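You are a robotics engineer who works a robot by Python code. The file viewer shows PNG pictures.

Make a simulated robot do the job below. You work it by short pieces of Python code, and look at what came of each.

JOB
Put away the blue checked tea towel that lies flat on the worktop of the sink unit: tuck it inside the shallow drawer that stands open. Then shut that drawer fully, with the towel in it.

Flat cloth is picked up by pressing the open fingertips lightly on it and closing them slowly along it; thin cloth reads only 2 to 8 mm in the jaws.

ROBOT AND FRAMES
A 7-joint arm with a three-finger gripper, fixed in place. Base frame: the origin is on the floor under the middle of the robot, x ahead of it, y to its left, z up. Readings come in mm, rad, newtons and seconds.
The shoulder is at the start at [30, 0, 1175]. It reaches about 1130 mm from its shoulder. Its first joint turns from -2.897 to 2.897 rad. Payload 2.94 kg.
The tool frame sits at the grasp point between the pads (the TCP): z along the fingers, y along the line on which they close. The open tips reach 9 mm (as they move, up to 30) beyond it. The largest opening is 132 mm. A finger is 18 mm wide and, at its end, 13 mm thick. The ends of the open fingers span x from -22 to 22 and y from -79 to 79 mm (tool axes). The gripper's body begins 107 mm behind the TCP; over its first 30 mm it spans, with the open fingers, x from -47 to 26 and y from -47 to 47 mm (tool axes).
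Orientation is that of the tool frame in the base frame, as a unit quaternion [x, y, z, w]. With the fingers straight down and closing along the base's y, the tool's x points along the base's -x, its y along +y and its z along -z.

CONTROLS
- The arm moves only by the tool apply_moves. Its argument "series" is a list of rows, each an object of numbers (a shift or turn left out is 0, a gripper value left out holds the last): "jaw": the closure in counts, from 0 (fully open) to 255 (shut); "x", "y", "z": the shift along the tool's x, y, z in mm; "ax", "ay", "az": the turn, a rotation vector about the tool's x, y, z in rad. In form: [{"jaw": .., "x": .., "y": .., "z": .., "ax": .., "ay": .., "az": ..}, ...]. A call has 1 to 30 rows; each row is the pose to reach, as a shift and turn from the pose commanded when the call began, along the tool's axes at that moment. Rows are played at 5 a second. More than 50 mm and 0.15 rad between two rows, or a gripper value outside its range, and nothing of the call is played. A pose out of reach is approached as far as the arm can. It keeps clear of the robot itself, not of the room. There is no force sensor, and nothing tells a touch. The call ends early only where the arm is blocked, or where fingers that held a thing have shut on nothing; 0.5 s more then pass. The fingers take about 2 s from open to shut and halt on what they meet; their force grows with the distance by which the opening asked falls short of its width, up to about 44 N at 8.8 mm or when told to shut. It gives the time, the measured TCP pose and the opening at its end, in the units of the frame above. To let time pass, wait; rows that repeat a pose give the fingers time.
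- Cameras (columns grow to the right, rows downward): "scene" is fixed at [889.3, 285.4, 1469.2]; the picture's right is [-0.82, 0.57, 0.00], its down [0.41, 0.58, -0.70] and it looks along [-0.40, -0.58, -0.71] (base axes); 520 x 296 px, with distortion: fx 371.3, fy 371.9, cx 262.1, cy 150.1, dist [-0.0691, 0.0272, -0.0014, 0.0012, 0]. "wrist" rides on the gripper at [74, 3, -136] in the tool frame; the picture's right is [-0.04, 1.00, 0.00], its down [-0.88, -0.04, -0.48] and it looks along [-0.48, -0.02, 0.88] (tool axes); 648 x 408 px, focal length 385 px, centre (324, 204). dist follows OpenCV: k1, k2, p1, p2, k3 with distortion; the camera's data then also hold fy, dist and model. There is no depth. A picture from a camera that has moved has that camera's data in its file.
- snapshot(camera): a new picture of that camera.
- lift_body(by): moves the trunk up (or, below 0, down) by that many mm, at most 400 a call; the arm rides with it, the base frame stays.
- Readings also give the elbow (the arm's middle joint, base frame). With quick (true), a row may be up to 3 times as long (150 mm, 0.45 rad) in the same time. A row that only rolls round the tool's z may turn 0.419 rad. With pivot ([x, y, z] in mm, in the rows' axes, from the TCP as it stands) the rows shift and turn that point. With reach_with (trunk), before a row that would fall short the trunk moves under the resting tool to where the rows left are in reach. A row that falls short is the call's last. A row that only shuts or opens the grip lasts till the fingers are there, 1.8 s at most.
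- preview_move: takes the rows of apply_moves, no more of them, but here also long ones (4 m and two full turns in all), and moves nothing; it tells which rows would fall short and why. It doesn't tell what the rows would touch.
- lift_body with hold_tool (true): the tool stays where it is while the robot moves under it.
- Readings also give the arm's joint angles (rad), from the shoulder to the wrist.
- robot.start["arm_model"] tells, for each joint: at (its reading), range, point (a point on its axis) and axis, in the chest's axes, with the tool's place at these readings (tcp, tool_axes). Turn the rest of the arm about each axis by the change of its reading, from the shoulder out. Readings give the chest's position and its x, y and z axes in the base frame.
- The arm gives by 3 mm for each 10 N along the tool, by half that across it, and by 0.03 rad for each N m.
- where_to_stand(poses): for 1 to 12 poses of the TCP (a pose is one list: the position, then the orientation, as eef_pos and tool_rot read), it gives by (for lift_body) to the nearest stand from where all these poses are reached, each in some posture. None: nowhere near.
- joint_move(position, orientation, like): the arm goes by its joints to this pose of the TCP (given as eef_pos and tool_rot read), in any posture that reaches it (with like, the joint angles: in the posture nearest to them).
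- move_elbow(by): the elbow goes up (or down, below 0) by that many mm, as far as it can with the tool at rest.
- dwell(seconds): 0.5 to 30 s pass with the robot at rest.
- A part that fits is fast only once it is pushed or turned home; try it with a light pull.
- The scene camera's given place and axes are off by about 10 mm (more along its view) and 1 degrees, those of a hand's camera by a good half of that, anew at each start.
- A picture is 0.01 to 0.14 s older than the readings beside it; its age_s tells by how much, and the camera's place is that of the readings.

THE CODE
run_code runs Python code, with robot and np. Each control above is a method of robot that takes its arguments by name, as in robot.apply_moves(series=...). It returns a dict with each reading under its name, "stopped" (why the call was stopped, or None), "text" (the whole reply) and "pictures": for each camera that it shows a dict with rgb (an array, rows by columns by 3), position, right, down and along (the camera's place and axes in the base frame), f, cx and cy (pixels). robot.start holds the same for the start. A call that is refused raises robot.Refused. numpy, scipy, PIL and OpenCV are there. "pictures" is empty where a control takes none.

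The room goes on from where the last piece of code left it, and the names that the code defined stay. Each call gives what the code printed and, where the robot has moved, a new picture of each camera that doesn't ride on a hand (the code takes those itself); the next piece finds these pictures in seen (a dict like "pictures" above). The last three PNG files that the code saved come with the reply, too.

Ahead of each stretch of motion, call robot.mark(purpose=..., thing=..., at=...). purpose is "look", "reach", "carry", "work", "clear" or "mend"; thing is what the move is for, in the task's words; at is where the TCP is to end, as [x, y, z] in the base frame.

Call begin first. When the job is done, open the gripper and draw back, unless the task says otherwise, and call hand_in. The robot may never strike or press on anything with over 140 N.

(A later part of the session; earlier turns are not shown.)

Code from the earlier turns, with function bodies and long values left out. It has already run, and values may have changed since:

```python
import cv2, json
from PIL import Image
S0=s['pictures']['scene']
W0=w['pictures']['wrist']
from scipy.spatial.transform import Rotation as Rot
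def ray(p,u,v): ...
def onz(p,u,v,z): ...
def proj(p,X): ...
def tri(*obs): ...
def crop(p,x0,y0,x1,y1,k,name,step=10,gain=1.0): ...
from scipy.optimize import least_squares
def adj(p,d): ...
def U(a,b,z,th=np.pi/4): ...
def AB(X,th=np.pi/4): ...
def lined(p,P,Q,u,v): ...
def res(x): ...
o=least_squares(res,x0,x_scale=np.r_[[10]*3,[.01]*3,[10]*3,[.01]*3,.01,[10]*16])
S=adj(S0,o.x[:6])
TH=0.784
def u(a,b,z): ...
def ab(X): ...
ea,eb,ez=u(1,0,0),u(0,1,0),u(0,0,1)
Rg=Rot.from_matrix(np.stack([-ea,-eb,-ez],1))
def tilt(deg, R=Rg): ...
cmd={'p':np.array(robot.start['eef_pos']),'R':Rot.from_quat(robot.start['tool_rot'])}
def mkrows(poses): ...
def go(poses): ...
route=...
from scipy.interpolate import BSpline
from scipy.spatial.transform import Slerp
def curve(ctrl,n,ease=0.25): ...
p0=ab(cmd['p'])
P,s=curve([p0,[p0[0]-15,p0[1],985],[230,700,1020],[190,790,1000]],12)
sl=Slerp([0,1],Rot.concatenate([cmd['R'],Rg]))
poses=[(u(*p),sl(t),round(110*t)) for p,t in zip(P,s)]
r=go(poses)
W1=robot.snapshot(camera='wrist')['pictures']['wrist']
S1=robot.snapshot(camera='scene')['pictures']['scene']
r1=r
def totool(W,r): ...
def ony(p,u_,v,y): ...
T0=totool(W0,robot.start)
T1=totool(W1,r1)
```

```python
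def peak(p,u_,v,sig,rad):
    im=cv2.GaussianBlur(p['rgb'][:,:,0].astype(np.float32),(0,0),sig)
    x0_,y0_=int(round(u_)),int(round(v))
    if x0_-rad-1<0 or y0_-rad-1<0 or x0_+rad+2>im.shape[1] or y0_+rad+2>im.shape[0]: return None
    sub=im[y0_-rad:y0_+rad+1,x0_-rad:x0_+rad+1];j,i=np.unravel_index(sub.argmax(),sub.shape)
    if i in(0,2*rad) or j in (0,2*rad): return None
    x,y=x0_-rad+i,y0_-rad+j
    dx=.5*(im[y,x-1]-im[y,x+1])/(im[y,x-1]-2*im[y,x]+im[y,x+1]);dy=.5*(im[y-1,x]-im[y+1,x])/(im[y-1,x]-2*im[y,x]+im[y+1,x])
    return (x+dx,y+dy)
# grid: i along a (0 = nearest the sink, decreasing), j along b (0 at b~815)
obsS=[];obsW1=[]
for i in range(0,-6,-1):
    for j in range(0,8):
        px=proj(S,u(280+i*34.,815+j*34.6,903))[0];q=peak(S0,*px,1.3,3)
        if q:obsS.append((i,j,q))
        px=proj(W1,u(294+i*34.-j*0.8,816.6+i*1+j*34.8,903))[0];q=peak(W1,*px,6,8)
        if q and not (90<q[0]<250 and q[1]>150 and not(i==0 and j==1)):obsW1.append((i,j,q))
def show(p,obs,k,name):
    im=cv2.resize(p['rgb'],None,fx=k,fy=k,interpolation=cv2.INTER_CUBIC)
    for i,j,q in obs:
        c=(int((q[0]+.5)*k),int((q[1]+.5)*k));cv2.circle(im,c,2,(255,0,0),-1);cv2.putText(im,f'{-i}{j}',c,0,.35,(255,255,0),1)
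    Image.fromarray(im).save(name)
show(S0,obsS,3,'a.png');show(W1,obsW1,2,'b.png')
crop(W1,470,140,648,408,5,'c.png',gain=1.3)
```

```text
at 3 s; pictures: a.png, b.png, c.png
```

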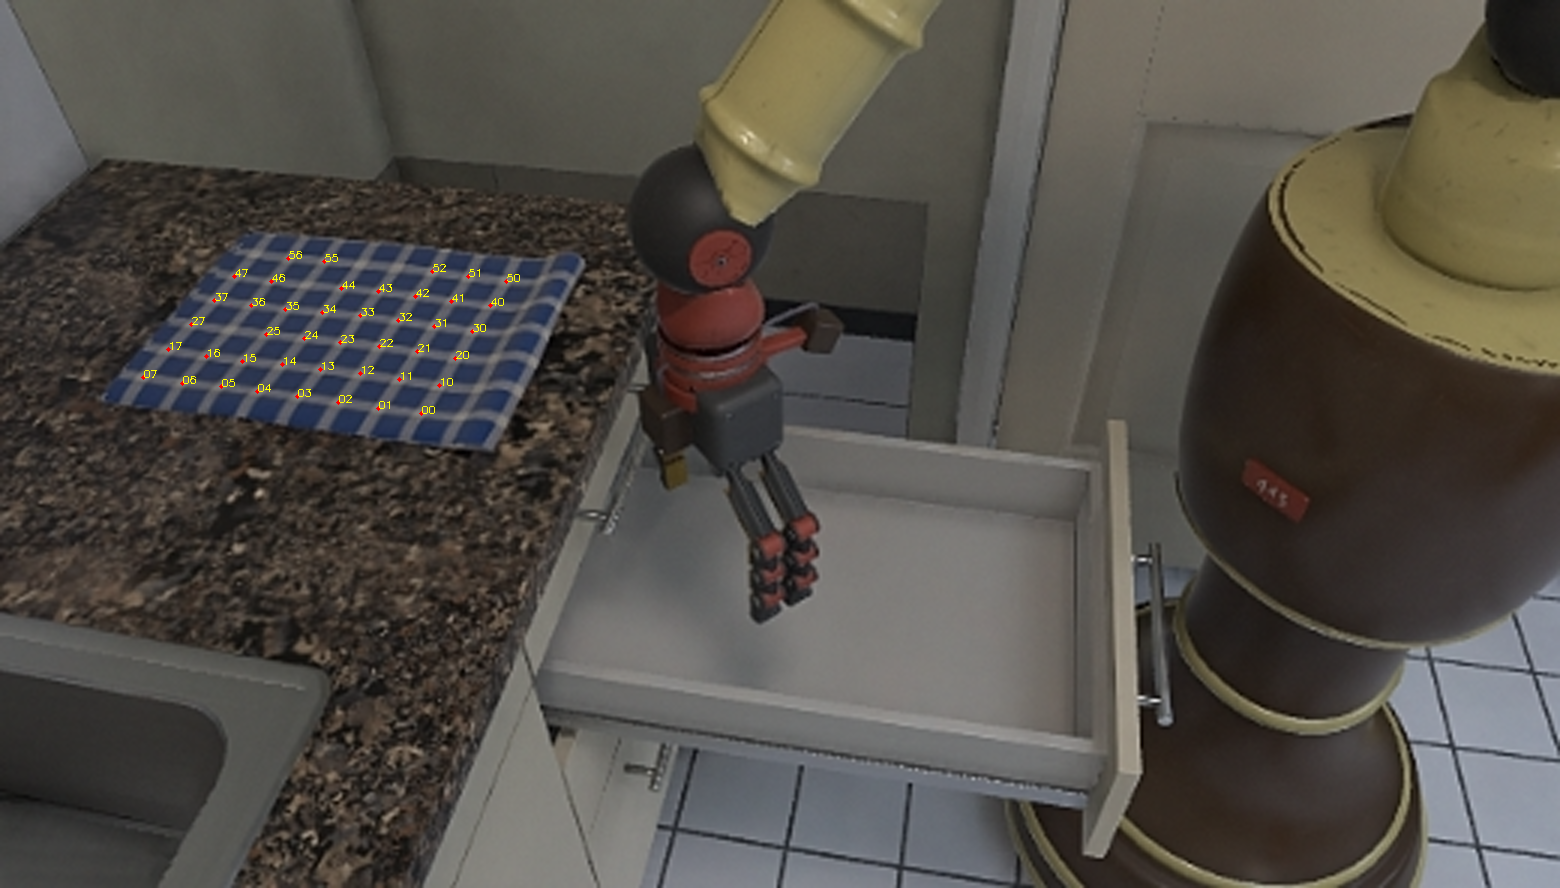

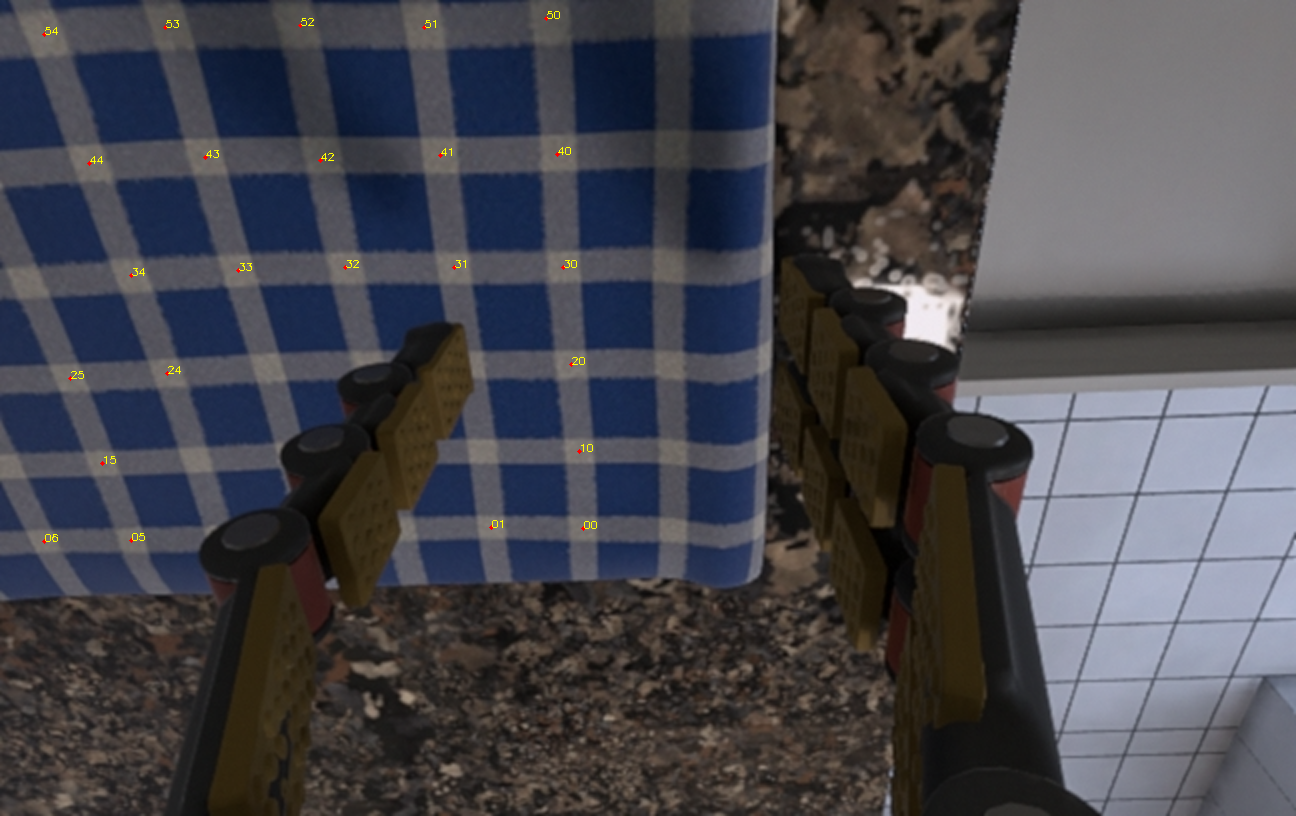

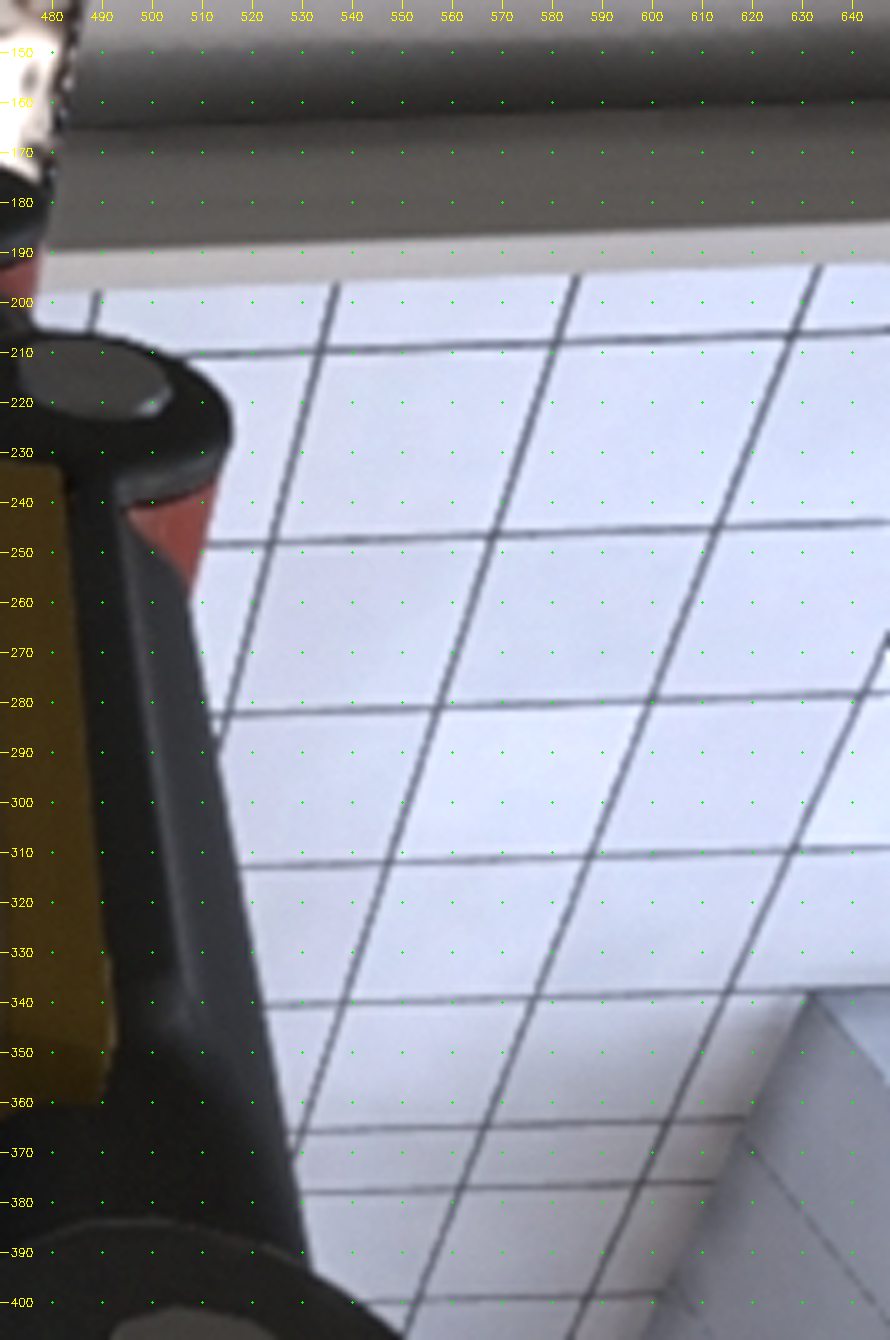

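```python
tilesW1=[(533.7,209.7),(580.7,208.2),(628,206.5),(524,248),(568,246.7),(612.7,245),(557,281),(599.5,279.7),(547.5,312),(587.7,311),(628,309.7),(538.5,340),(576.7,339),(615,338)]
tl=[]
for px in tilesW1:
    q=ab(onz(W1,*px,0));i,j=(q[0]-628)/158.4,(q[1]-725)/158.4;tl.append((round(i),round(j),px))
print(tl[:3],i,j)
def adjw(W,r,d,e=np.zeros(6)):
    R=Rot.from_quat(r['tool_rot']);return adj(W,np.r_[R.apply(d[:3]),R.apply(d[3:6])]+e)
names=['th','ta','tb','ts','ha','hb','hz','ga','fb','fz','wb','wz','wz2','dz','da1','da2','fl','ca','cb','cz','cs','cs2','cth','e0','e1','pw','po']
x0=np.r_[np.zeros(12),o.x[12:29],285,815,903,34,34.6,0,9,26,8,13,np.zeros(18)]
extra=[]
def res2(x):
    S=adj(S0,x[:6]);g=dict(zip(names,x[12:]));th=g['th'];E_=x[12+len(names):].reshape(-1,6)
    W=adjw(W0,robot.start,x[6:12],E_[0]);Wb=adjw(W1,r1,x[6:12],E_[1])
    u=lambda a,b,z:U(a,b,z,th)
    r=list(x[:3]/8)+list(x[3:6]/0.012)+list(x[6:9]/4)+list(x[9:12]/0.007)+list((E_/[.4,.4,.4,.0015,.0015,.0015]).ravel())
    for (i,j,px) in [(0,0,(367,157)),(1,0,(405,191)),(0,-1,(410,116)),(0,-2,(459,69)),(1,-2,(497,110)),(1,-1,(449,152)),(0,-3,(514,17)),(1,-3,(551,65))]:
        r+=list(proj(W,u(g['ta']+i*g['ts'],g['tb']+j*g['ts'],0))[0]-px)
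    for (i,j,px) in tl: r+=list(proj(Wb,u(g['ta']+i*g['ts'],g['tb']+j*g['ts'],0))[0]-px)
    for (i,j,px) in [(-3,0,(225,275.5)),(-3,-1,(261.5,282.5))]:
        r+=list(proj(S,u(g['ta']+i*g['ts'],g['tb']+j*g['ts'],0))[0]-px)
    H=u(g['ha'],g['hb'],g['hz']);r+=list(proj(S,H)[0]-(202,176.5))+list(proj(W,H)[0]-(167,240))
    C=u(g['ga'],g['fb'],g['fz']);r+=list(proj(S,C)[0]-(177.5,228))+list(proj(W,C)[0]-(264.5,283.5))
    for px in [(174,215),(187,256),(199,295)]: r.append(lined(S,C,C+[0,0,100],*px))
    r.append(lined(W,C,C+[0,0,100],240,400))
    def L(cam,E,d,pxs,w=1):
        for px in pxs:r.append(lined(cam,E,E+d,*px)*w)
    A,B=u(100,0,0),u(0,100,0)
    L(S,C,A,[(151,294)]);L(W,C,A,[(330,327),(447,406)])
    E=u(0,g['wb'],g['wz']);L(W,E,A,[(60,381.5),(112,407)],.5);L(S,E,A,[(208,120),(188,168),(170,211)],.6);L(Wb,E,A,[(508.5,10),(483,155)],.7)
    E=u(0,g['wb'],g['wz2']);L(W,E,A,[(0,275),(90,322),(241,402)]);L(S,E,A,[(211,121),(191,171),(173.5,214),(150,269)])
    E=u(g['da1'],0,g['dz']);L(W,E,B,[(218,250),(283,180),(460,0)]);L(S,E,B,[(181,219),(279,233.5),(363,245.5)]);L(Wb,E,B,[(480,190),(646,183.7)])
    E=u(g['da2'],0,g['dz']);L(W,E,B,[(228,257),(303,180),(481,0)]);L(S,E,B,[(181,223),(279,237.5),(363,250)]);L(Wb,E,B,[(480,198),(646,192)])
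    E=u(g['da1'],0,g['fl']);L(W,E,B,[(223,220),(429,0)]);L(Wb,E,B,[(485,165.5),(646,159.3)])
    for P,px in [([633.3,-178.7-66,853],(225.5,161.5)),([633.3+13,-178.7+75,853],(255.5,205)),([633.3-13,-178.7+75,853],(266,199))]:
        r+=list((proj(S,P)[0]-px)/2)
    def T(rr,p):return np.array(rr['eef_pos'])+Rot.from_quat(rr['tool_rot']).apply(p)
    pw,po=g['pw'],g['po']
    for P,px in [((pw,-66),(156.5,181)),((-pw,-66),(166,215.5)),((po+pw,66),(469,141)),((po-pw,66),(463,178)),((-po+pw,66),(460,197)),((-po-pw,66),(455.5,228))]:
        r+=list((proj(W,T(robot.start,[*P,g['e0']]))[0]-px)/1.5)
    for P,px in [((pw,-37.6),(231,161.5)),((-pw,-37.6),(236.3,194.5)),((po+pw,37.6),(390.5,128.5)),((po-pw,37.6),(389.3,164))]:
        r+=list((proj(Wb,T(r1,[*P,g['e1']]))[0]-px)/1.5)
    r+=list((proj(S,T(r1,[0,-37.6,g['e1']]))[0]-(144.5,89.5))/1.5)
    r+=[(g['e0']-8.5)/1,(po-13)/.5]
    def G(i,j):
        a,b=i*g['cs'],j*g['cs2'];return u(g['ca']+a+g['cth']*b,g['cb']+b-g['cth']*a,g['cz'])
    r+=list((proj(S,[G(i,j) for i,j,q in obsS])-[q for i,j,q in obsS]).ravel()/.7)
    r+=list((proj(Wb,[G(i,j) for i,j,q in obsW1])-[q for i,j,q in obsW1]).ravel()/1.5)
    for Wc,rc,ob in extra:
        r+=list((proj(adjw(Wc,rc,x[6:12],E_[2]),[G(i,j) for i,j,q in ob])-[q for i,j,q in ob]).ravel()/1.5)
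    return np.array(r)
def fit(x0):
    o2=least_squares(res2,x0,x_scale='jac',loss='soft_l1',f_scale=2)
    sd=np.sqrt(np.diag(np.linalg.inv(o2.jac.T@o2.jac)))
    print(o2.cost,len(o2.fun),o2.x[:3],np.degrees(o2.x[3:6]),o2.x[6:9],np.degrees(o2.x[9:12]));print([(i,round(v,1)) for i,v in enumerate(o2.fun) if abs(v)>1.8])
    print('; '.join(f'{n} {v:.3f}±{s_:.2f}' for n,v,s_ in zip(names,o2.x[12:],sd[12:])))
    return o2
o2=fit(x0)
```

```text
[(1, -4, (533.7, 209.7)), (1, -5, (580.7, 208.2)), (1, -6, (628, 206.5))] 4.974745507815396 -6.947297135927674
39.375539472594866 291 [6.5 0.9 3.3] [-0.6 -0.2  0. ] [ 2.1  5.3 -5.5] [ 0.  -0.3 -0.1]
[(259, np.float64(-1.9)), (285, np.float64(-2.2))]
th 0.784±0.00; ta 632.433±2.95; tb 724.554±3.20; ts 159.517±0.71; ha 293.196±2.19; hb 676.778±2.61; hz 806.798±3.15; ga 390.982±2.40; fb 720.062±1.76; fz 731.116±2.33; wb 679.097±1.03; wz 906.589±1.37; wz2 878.322±1.34; dz 697.045±2.32; da1 346.103±2.10; da2 358.119±2.09; fl 617.612±4.00; ca 291.458±2.59; cb 810.463±0.98; cz 911.792±1.49; cs 33.987±0.17; cs2 33.967±0.15; cth -0.018±0.00; e0 8.827±0.97; e1 26.953±1.67; pw 8.512±0.24; po 12.915±0.28
at 3 s; pictures: none, as the robot has not moved
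```

```python
dW=o2.x[6:12];dS=o2.x[:6];S=adj(S0,dS);Wb=adjw(W1,r1,dW)
print('fold',[ab(onz(Wb,*px,916)) for px in [(387,75),(385,140),(383,200)]])
print('towel',[ab(onz(S,u_,v,912)) for u_,v in [(82,76.5),(194.5,87),(164,150),(33.5,133)]])
P,s=curve([[190,790,1000],[198,778,985],[199,777,958]],4,ease=.4)
robot.mark(purpose='reach',thing='blue checked tea towel',at=[float(v) for v in u(199,777,934)])
r2=go([(u(*p),Rg,110) for p in P])
W2=robot.snapshot(camera='wrist')['pictures']['wrist']
g=dict(zip(names,o2.x[12:]))
def G(i,j):
    a,b=i*g['cs'],j*g['cs2'];return u(g['ca']+a+g['cth']*b,g['cb']+b-g['cth']*a,g['cz'])
ob=[]
for i in range(0,-6,-1):
    for j in range(0,8):
        px=proj(adjw(W2,r2,dW),G(i,j))[0];q=peak(W2,*px,7,9)
        if q and not (70<q[0]<250 and q[1]>150):ob.append((i,j,q))
show(W2,ob,2,'w.png')
extra=[(W2,r2,ob)]
o3=fit(o2.x)
```

```text
fold [array([157.6, 745.1, 916. ]), array([196.2, 744.8, 916. ]), array([238.2, 744.5, 916. ])]
towel [array([  85.9, 1072.3,  912. ]), array([ 85.5, 747.4, 912. ]), array([319.3, 742.3, 912. ]), array([ 318.3, 1066.4,  912. ])]
t: 4.8
eef_pos: [687.9, -406.8, 961.1]
tool_rot: [-0.383, 0.924, 0.0, 0.0]
finger_gap: 75.2
joint angles: [0.555, 0.82, 0.279, 0.96, 0.002, 1.075, -1.34]
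elbow: [354.2, -204.0, 1395.0]
joints allow a turn about the tool's z of: [4.363, -1.571]
trunk travel left (down, up): [-239.0, 301.0]
chest position: [6.1, -2.0, 1173.5]
chest axes: [[1.0, 0.0, -0.0057], [0.0, 1.0, 0.0022], [0.0057, -0.0022, 1.0]]
stopped None | abz [199.8 773.8 961.1] cmd [199. 777. 958.] rot err [0.  0.  0.1]
53.02129107194894 319 [7.4 1.  3.1] [-0.6 -0.2 -0. ] [ 2.   5.2 -5.6] [ 0.  -0.3 -0.2]
[(259, np.float64(-2.0)), (285, np.float64(-2.0)), (306, np.float64(-3.1)), (313, np.float64(-2.0))]
th 0.785±0.00; ta 632.269±2.92; tb 724.389±3.13; ts 159.524±0.71; ha 293.078±2.18; hb 677.074±2.57; hz 806.630±3.12; ga 390.958±2.39; fb 720.319±1.75; fz 730.899±2.33; wb 679.180±1.03; wz 906.684±1.37; wz2 878.416±1.33; dz 696.515±2.30; da1 346.077±2.10; da2 358.111±2.10; fl 616.965±3.97; ca 291.397±2.59; cb 810.809±0.95; cz 911.513±1.43; cs 34.014±0.16; cs2 33.967±0.15; cth -0.020±0.00; e0 8.781±0.97; e1 27.100±1.65; pw 8.515±0.24; po 12.923±0.28
at 5 s; pictures: scene, w.png
```

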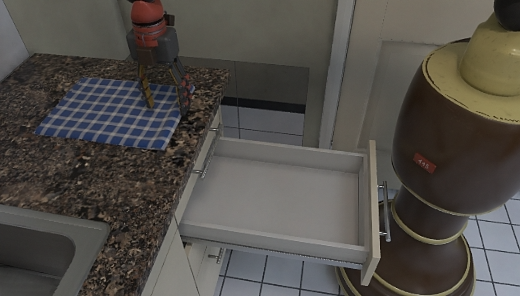

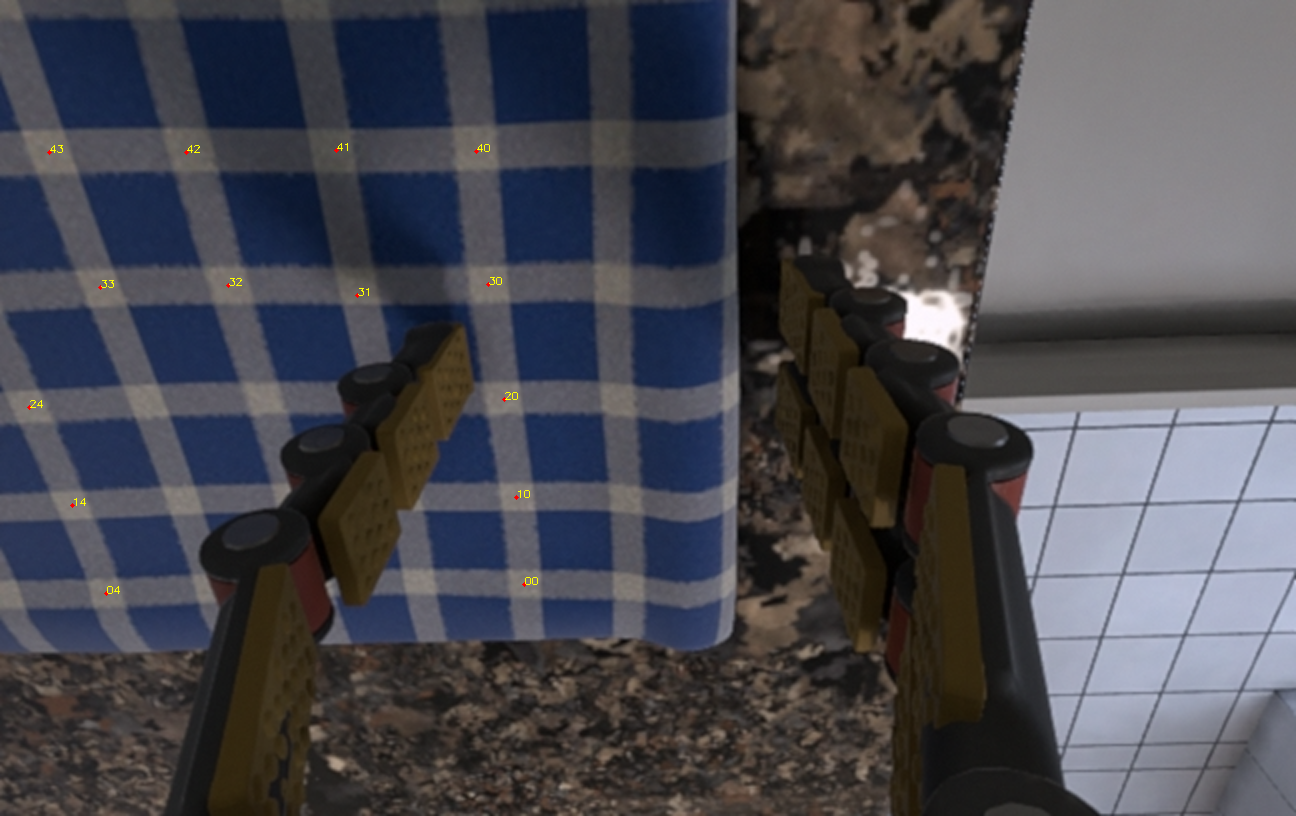

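```python
P,s=curve([[199,777,958],[199,778,933.5]],4,ease=.4)
r3=go([(u(*p),Rg,110) for p in P])
sn=robot.snapshot(camera='wrist');W3=sn['pictures']['wrist'];print(sn['text'])
Image.fromarray(W3['rgb']).resize((1296,816),Image.LANCZOS).save('w.png')
crop(robot.snapshot(camera='scene')['pictures']['scene'],90,50,230,170,7,'c.png',gain=1.5)
```

```text
t: 5.9
eef_pos: [687.2, -410.0, 940.0]
tool_rot: [-0.383, 0.924, -0.004, 0.003]
finger_gap: 75.2
joint angles: [0.557, 0.843, 0.291, 0.956, 0.0, 1.038, -1.342]
elbow: [357.7, -203.4, 1380.4]
joints allow a turn about the tool's z of: [4.363, -1.571]
trunk travel left (down, up): [-239.0, 301.0]
chest position: [6.4, -1.8, 1174.1]
chest axes: [[1.0, 0.0, -0.0051], [0.0, 1.0, 0.002], [0.0051, -0.002, 1.0]]
stopped None | abz [197.1 775.6 940. ] cmd [199.  778.  933.5] rot err [-0.3 -0.5  0.1]
taken
at 6 s; pictures: scene, w.png, c.png
```

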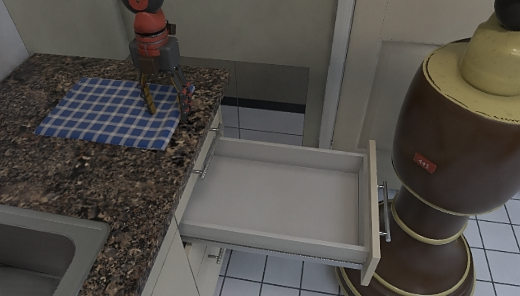

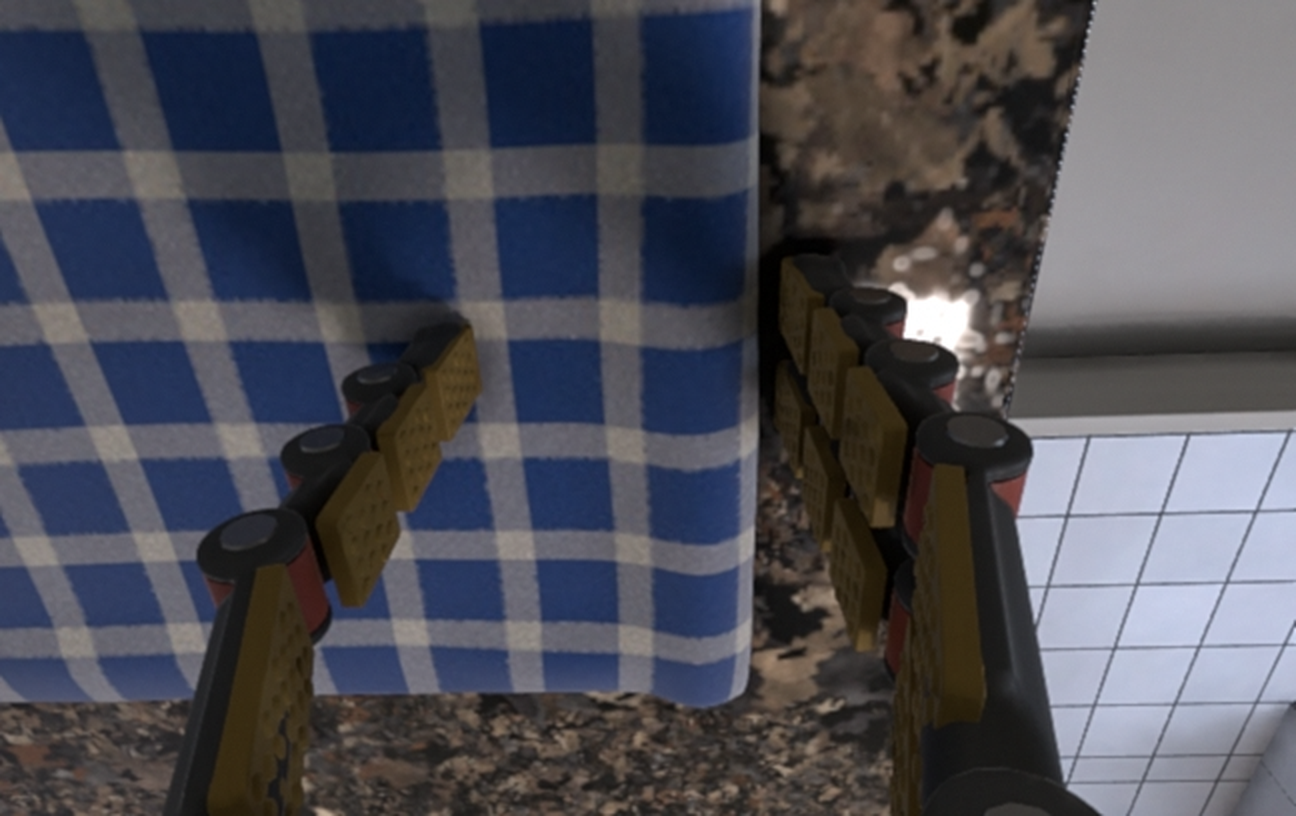

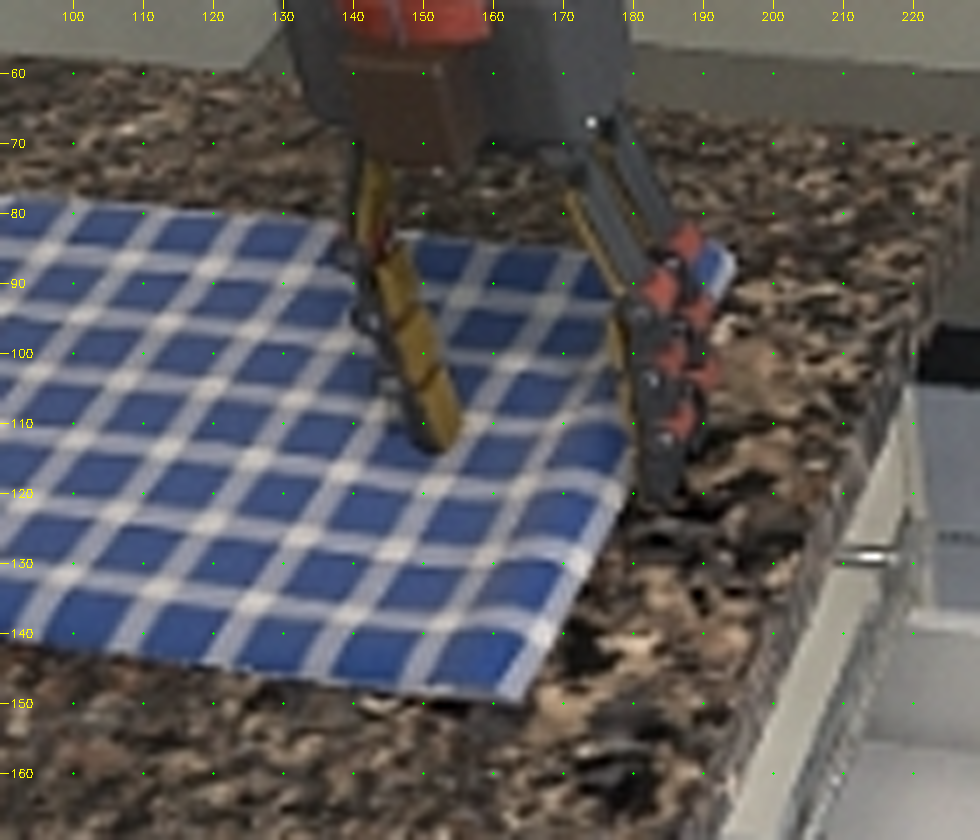

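```python
n=11
r4=go([(u(199,778,933.5+2.5*min(1,(k+1)/5)),Rg,round(110+145*(k+1)/n)) for k in range(n)])
W4=robot.snapshot(camera='wrist')['pictures']['wrist']
Image.fromarray(W4['rgb']).resize((1296,816),Image.LANCZOS).save('w.png')
crop(robot.snapshot(camera='scene')['pictures']['scene'],20,50,230,170,7,'c.png',gain=1.5)
```

```text
t: 11.2
eef_pos: [689.2, -410.5, 940.2]
tool_rot: [-0.384, 0.923, -0.003, 0.004]
finger_gap: 6.3
joint angles: [0.56, 0.845, 0.288, 0.951, 0.005, 1.044, -1.349]
elbow: [357.6, -207.8, 1379.7]
joints allow a turn about the tool's z of: [4.363, -1.571]
trunk travel left (down, up): [-239.0, 301.0]
chest position: [6.7, -2.2, 1174.0]
chest axes: [[1.0, 0.0, -0.0054], [0.0, 1.0, 0.0023], [0.0054, -0.0023, 1.0]]
stopped None | abz [198.2 777.3 940.2] cmd [199. 778. 936.] rot err [-0.1 -0.6  0.3]
at 11 s; pictures: scene, w.png, c.png
```

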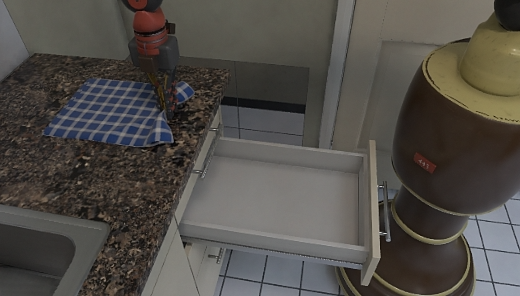

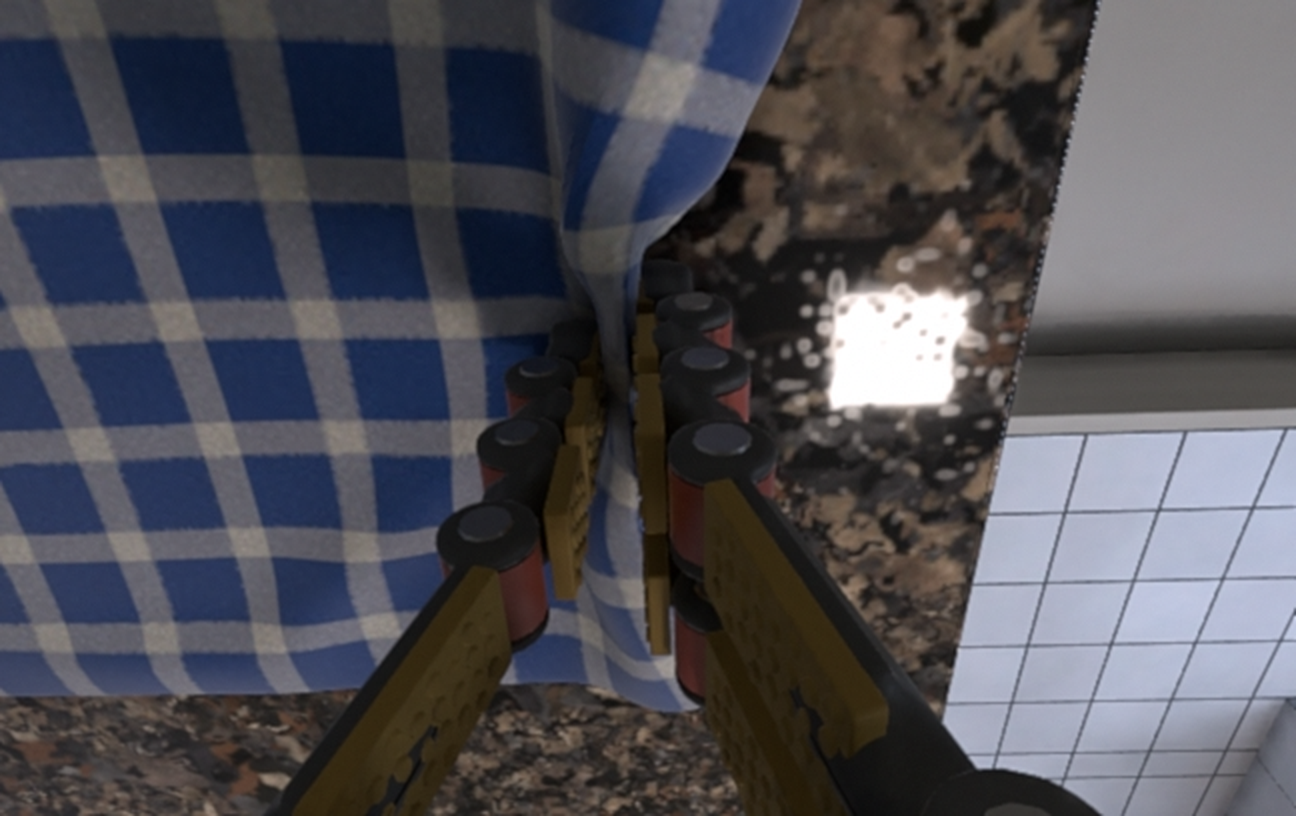

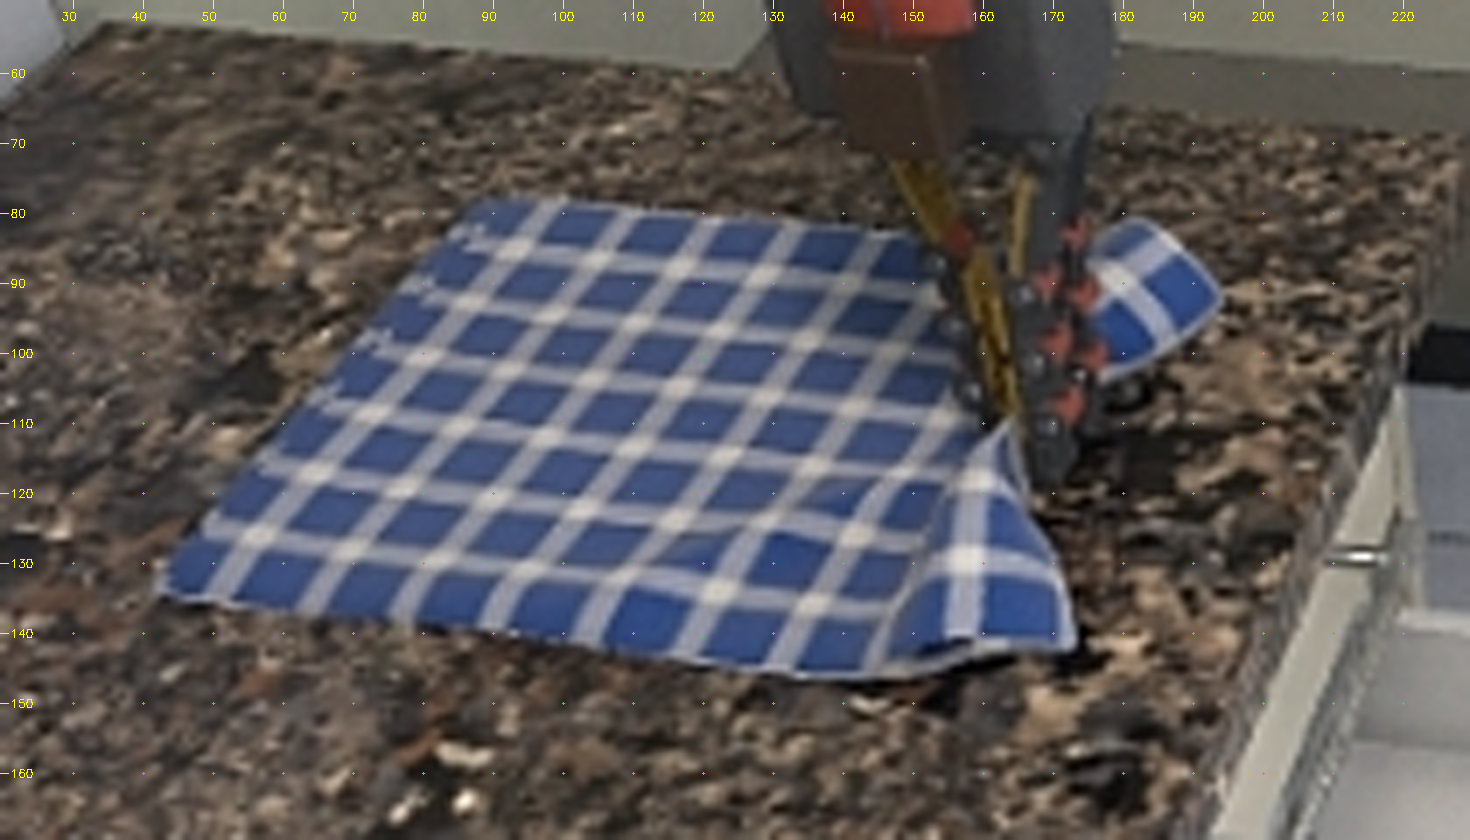

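```python
robot.mark(purpose='carry',thing='blue checked tea towel',at=[float(v) for v in u(197,365,660)])
P,s=curve([[199,778,936],[199,778,1100],[198,760,1260],[197,620,1255],[197,605,1170]],19,ease=.2)
print(P[[5,9,11,13,15,18]])
r5=go([(u(*p),Rg,255) for p in P])
W5=robot.snapshot(camera='wrist')['pictures']['wrist']
Image.fromarray(W5['rgb']).resize((1296,816),Image.LANCZOS).save('w.png')
S5=robot.snapshot(camera='scene')['pictures']['scene']
crop(S5,100,0,420,296,4,'c.png',gain=1.3,step=20)
```

```text
[[ 198.9  775.7 1079.3]
 [ 198.3  764.9 1202.3]
 [ 197.8  729.2 1250.3]
 [ 197.4  668.7 1254.5]
 [ 197.1  621.2 1217.6]
 [ 197.   605.  1170. ]]
t: 15.5
eef_pos: [563.2, -287.8, 1172.8]
tool_rot: [-0.383, 0.924, 0.001, 0.003]
finger_gap: 6.3
joint angles: [0.501, 0.229, 0.312, 1.422, 0.005, 1.171, -1.29]
elbow: [207.7, -97.5, 1563.9]
joints allow a turn about the tool's z of: [4.189, -1.745]
trunk travel left (down, up): [-239.0, 301.0]
chest position: [5.2, -0.6, 1175.2]
chest axes: [[1.0, 0.0, -0.0042], [0.0, 1.0, 0.0011], [0.0042, -0.0011, 1.0]]
stopped None | abz [ 195.6  601.5 1172.8] cmd [ 197.  605. 1170.] rot err [ 0.2 -0.3  0.1]
at 16 s; pictures: scene, w.png, c.png
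```

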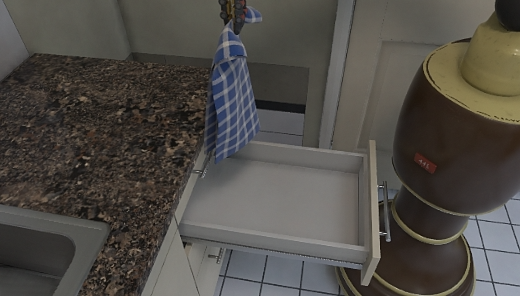

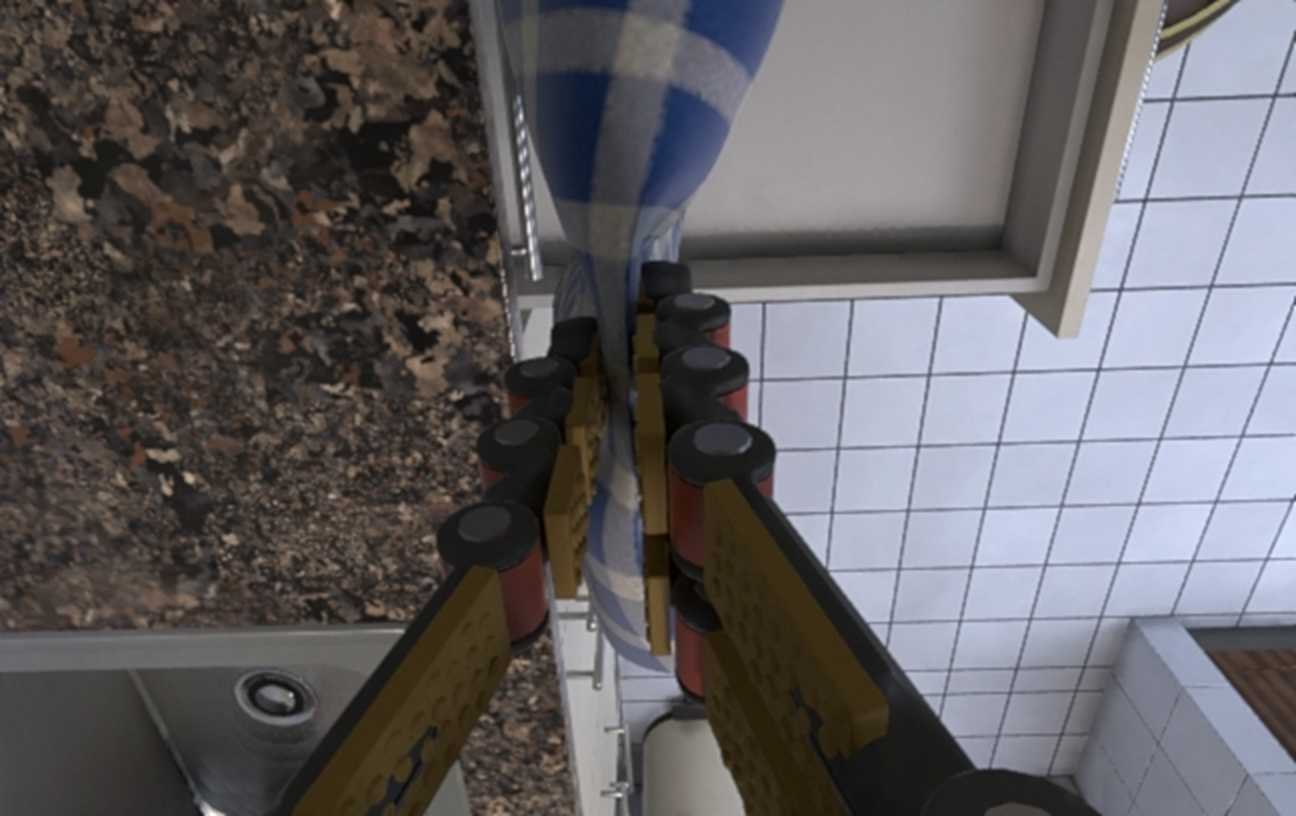

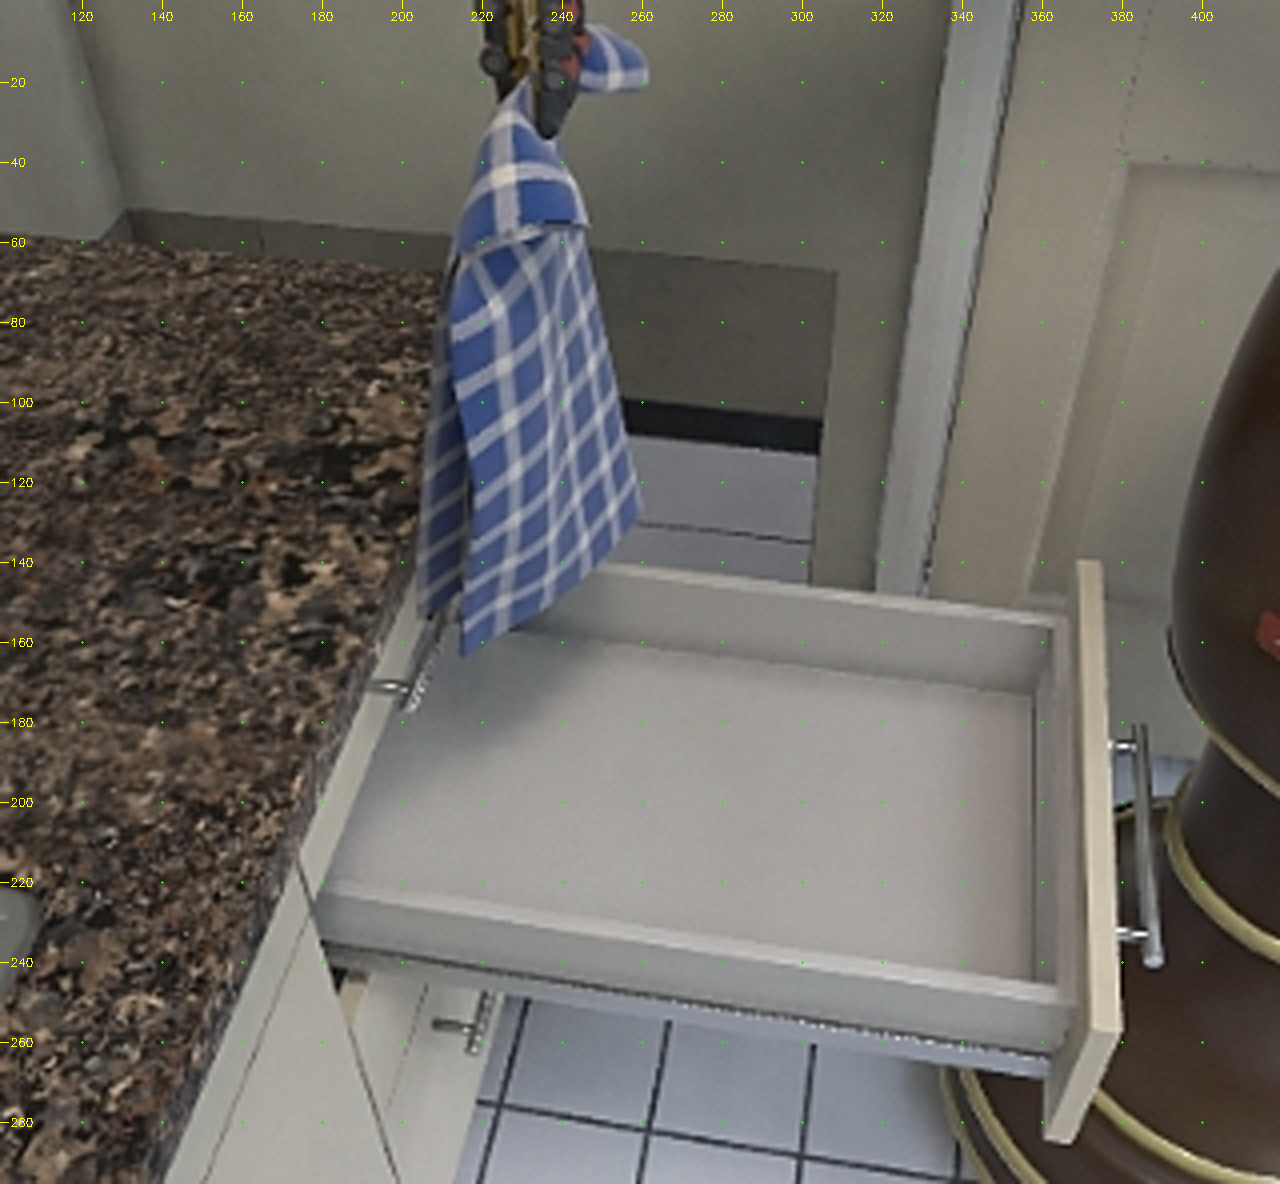

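```python
Wc=adjw(W5,r5,dW)
print('front top outer corner',tri((S,380,257),(Wc,539,168)),'inner',tri((S,372.5,256.5),(Wc,530,168.5)))
print('box inner corner',tri((S,363.5,245.5),(Wc,518,137.5)))
print('floor corner',ab(onz(Wc,500,124.5,617)))
print('drawer inner top',[ab(onz(S,a,b,697)) for a,b in [(363,156),(363.5,245.5),(300,148.5)]])
print('floor',[ab(onz(S,a,b,617)) for a,b in [(358,173.5),(300,166)]])
print('front top',[ab(onz(S,a,b,728)) for a,b in [(369,139.5),(375,139.5),(380,257),(372.5,256.5)]])
for z in (850,865,880):print(z,[ab(onz(S,a,b,z)) for a,b in [(215.5,164),(260,128),(205,154)]])
```

```text
front top outer corner (array([449.7,  97.3, 726.2]), [1.9, 1.9]) inner (array([461.1,  86.8, 725.8]), [2.9, 2.9])
box inner corner (array([440.5,  45.6, 695.5]), [2.1, 2.1])
floor corner [345.9 275.  617. ]
drawer inner top [array([ 47. , 279.2, 697. ]), array([346.1, 281. , 697. ]), array([ 46.7, 463.6, 697. ])]
floor [array([ 44.2, 279.8, 617. ]), array([ 42.7, 459. , 617. ])]
front top [array([  7.3, 266.9, 728. ]), array([  4.3, 249.5, 728. ]), array([389.2, 250.9, 728. ]), array([390.6, 267.4, 728. ])]
850 [array([285.3, 642.6, 850. ]), array([146.1, 564.2, 850. ]), array([258.3, 675.6, 850. ])]
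865 [array([298.5, 637.5, 865. ]), array([162.8, 560.9, 865. ]), array([272.2, 669.7, 865. ])]
880 [array([311.8, 632.3, 880. ]), array([179.4, 557.7, 880. ]), array([286.2, 663.7, 880. ])]
at 16 s; pictures: none, as the robot has not moved
```

```python
for z in (820,850,880,910):
    print(z,[(ab(onz(S,a,b,z)),proj(Wc,onz(S,a,b,z))[0]) for a,b in [(215.5,164),(260,128),(205,154)]])
crop(W5,240,60,380,200,7,'a.png',gain=1.6)
crop(S5,190,0,290,180,7,'b.png',gain=1.4)
```

```text
820 [(array([258.7, 652.9, 820. ]), array([281.9, 117. ])), (array([112.9, 570.7, 820. ]), array([343.5, -14.3])), (array([230.4, 687.4, 820. ]), array([252.7,  96.1]))]
850 [(array([285.3, 642.6, 850. ]), array([289.5, 144.1])), (array([146.1, 564.2, 850. ]), array([351. ,  20.2])), (array([258.3, 675.6, 850. ]), array([261.1, 124.3]))]
880 [(array([311.8, 632.3, 880. ]), array([297.6, 172.7])), (array([179.4, 557.7, 880. ]), array([358.9,  56.4])), (array([286.2, 663.7, 880. ]), array([270. , 154.1]))]
910 [(array([338.4, 622.1, 910. ]), array([306.1, 203. ])), (array([212.7, 551.2, 910. ]), array([367.2,  94.5])), (array([314. , 651.9, 910. ]), array([279.4, 185.6]))]
at 16 s; pictures: a.png, b.png
```

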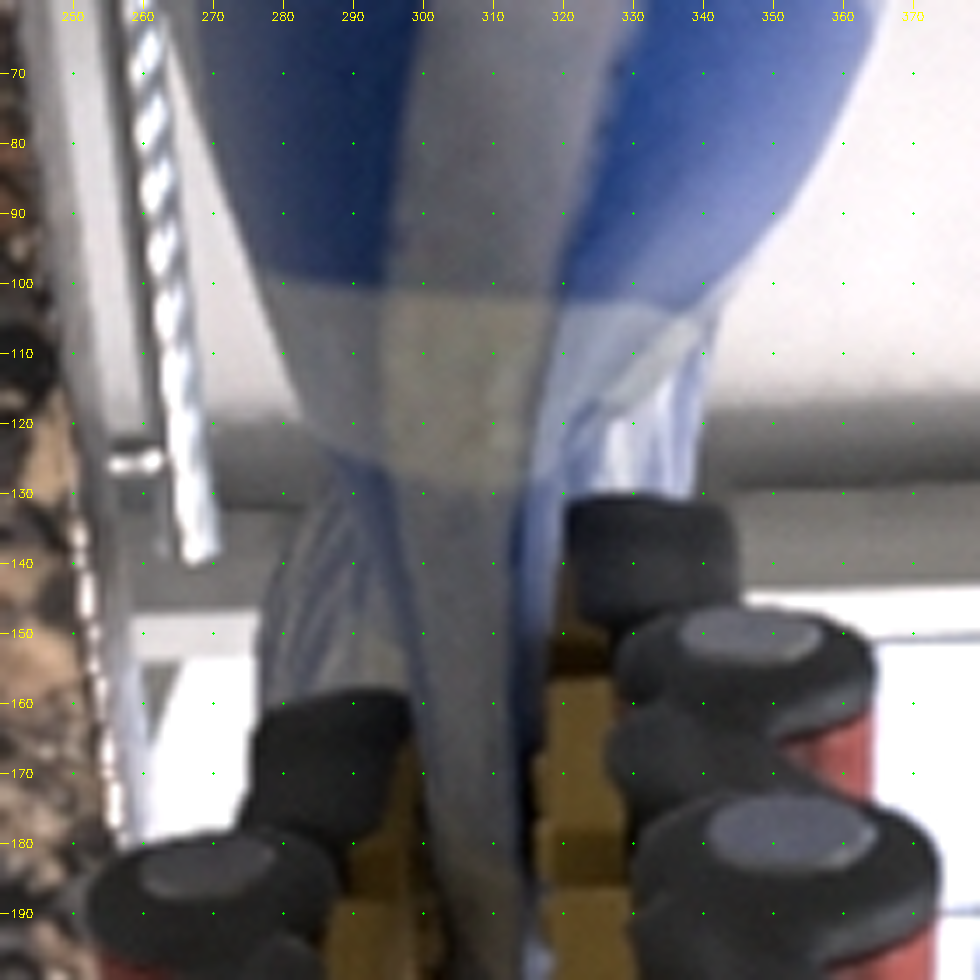

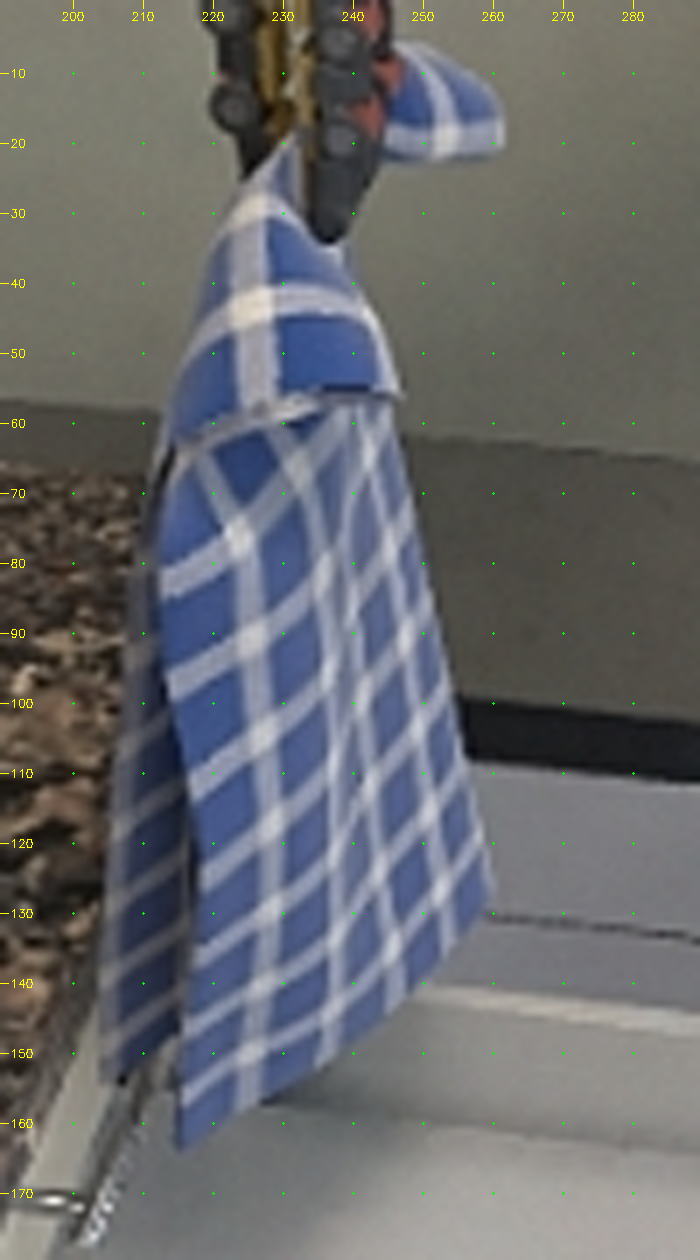

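```python
robot.mark(purpose='carry',thing='blue checked tea towel',at=[float(v) for v in u(195,385,658)])
P,s=curve([[197,605,1170],[194,592,1060],[194,605,915],[195,510,862],[195,410,760],[195,385,656]],24,ease=.15)
print(P[::2])
poses=[(u(*p),Rg,255) for p in P]
pv=robot.preview_move(series=mkrows(poses))['text'];print(pv)
if 'every row' in pv:
    r6=go(poses)
    W6=robot.snapshot(camera='wrist')['pictures']['wrist']
    Image.fromarray(W6['rgb']).resize((1296,816),Image.LANCZOS).save('w.png')
    S6=robot.snapshot(camera='scene')['pictures']['scene']
    crop(S6,160,100,420,296,5,'c.png',gain=1.3,step=20)
```

```text
[[ 196.8  604.1 1162. ]
 [ 195.8  600.2 1122.9]
 [ 194.7  596.8 1067.3]
 [ 194.1  596.9 1011.6]
 [ 194.   598.6  956. ]
 [ 194.3  578.3  905.1]
 [ 194.7  532.9  873.2]
 [ 195.   489.1  838.8]
 [ 195.   449.6  799.5]
 [ 195.   419.3  752.9]
 [ 195.   398.   701.5]
 [ 195.   386.9  663.8]]
every row is in reach
t: 21.6
eef_pos: [407.5, -133.0, 657.6]
tool_rot: [-0.383, 0.924, 0.0, 0.0]
finger_gap: 6.3
joint angles: [0.342, 0.565, 0.927, 1.627, 0.056, 0.017, -1.183]
elbow: [355.6, -115.2, 1339.4]
joints allow a turn about the tool's z of: [6.283, -4.712]
trunk travel left (down, up): [-239.0, 301.0]
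chest position: [4.5, -0.3, 1174.9]
chest axes: [[1.0, 0.0, -0.0043], [0.0, 1.0, 0.0003], [0.0043, -0.0003, 1.0]]
stopped None | abz [194.6 381.9 657.6] cmd [195. 385. 656.] rot err [0.  0.  0.1]
at 22 s; pictures: scene, w.png, c.png
```

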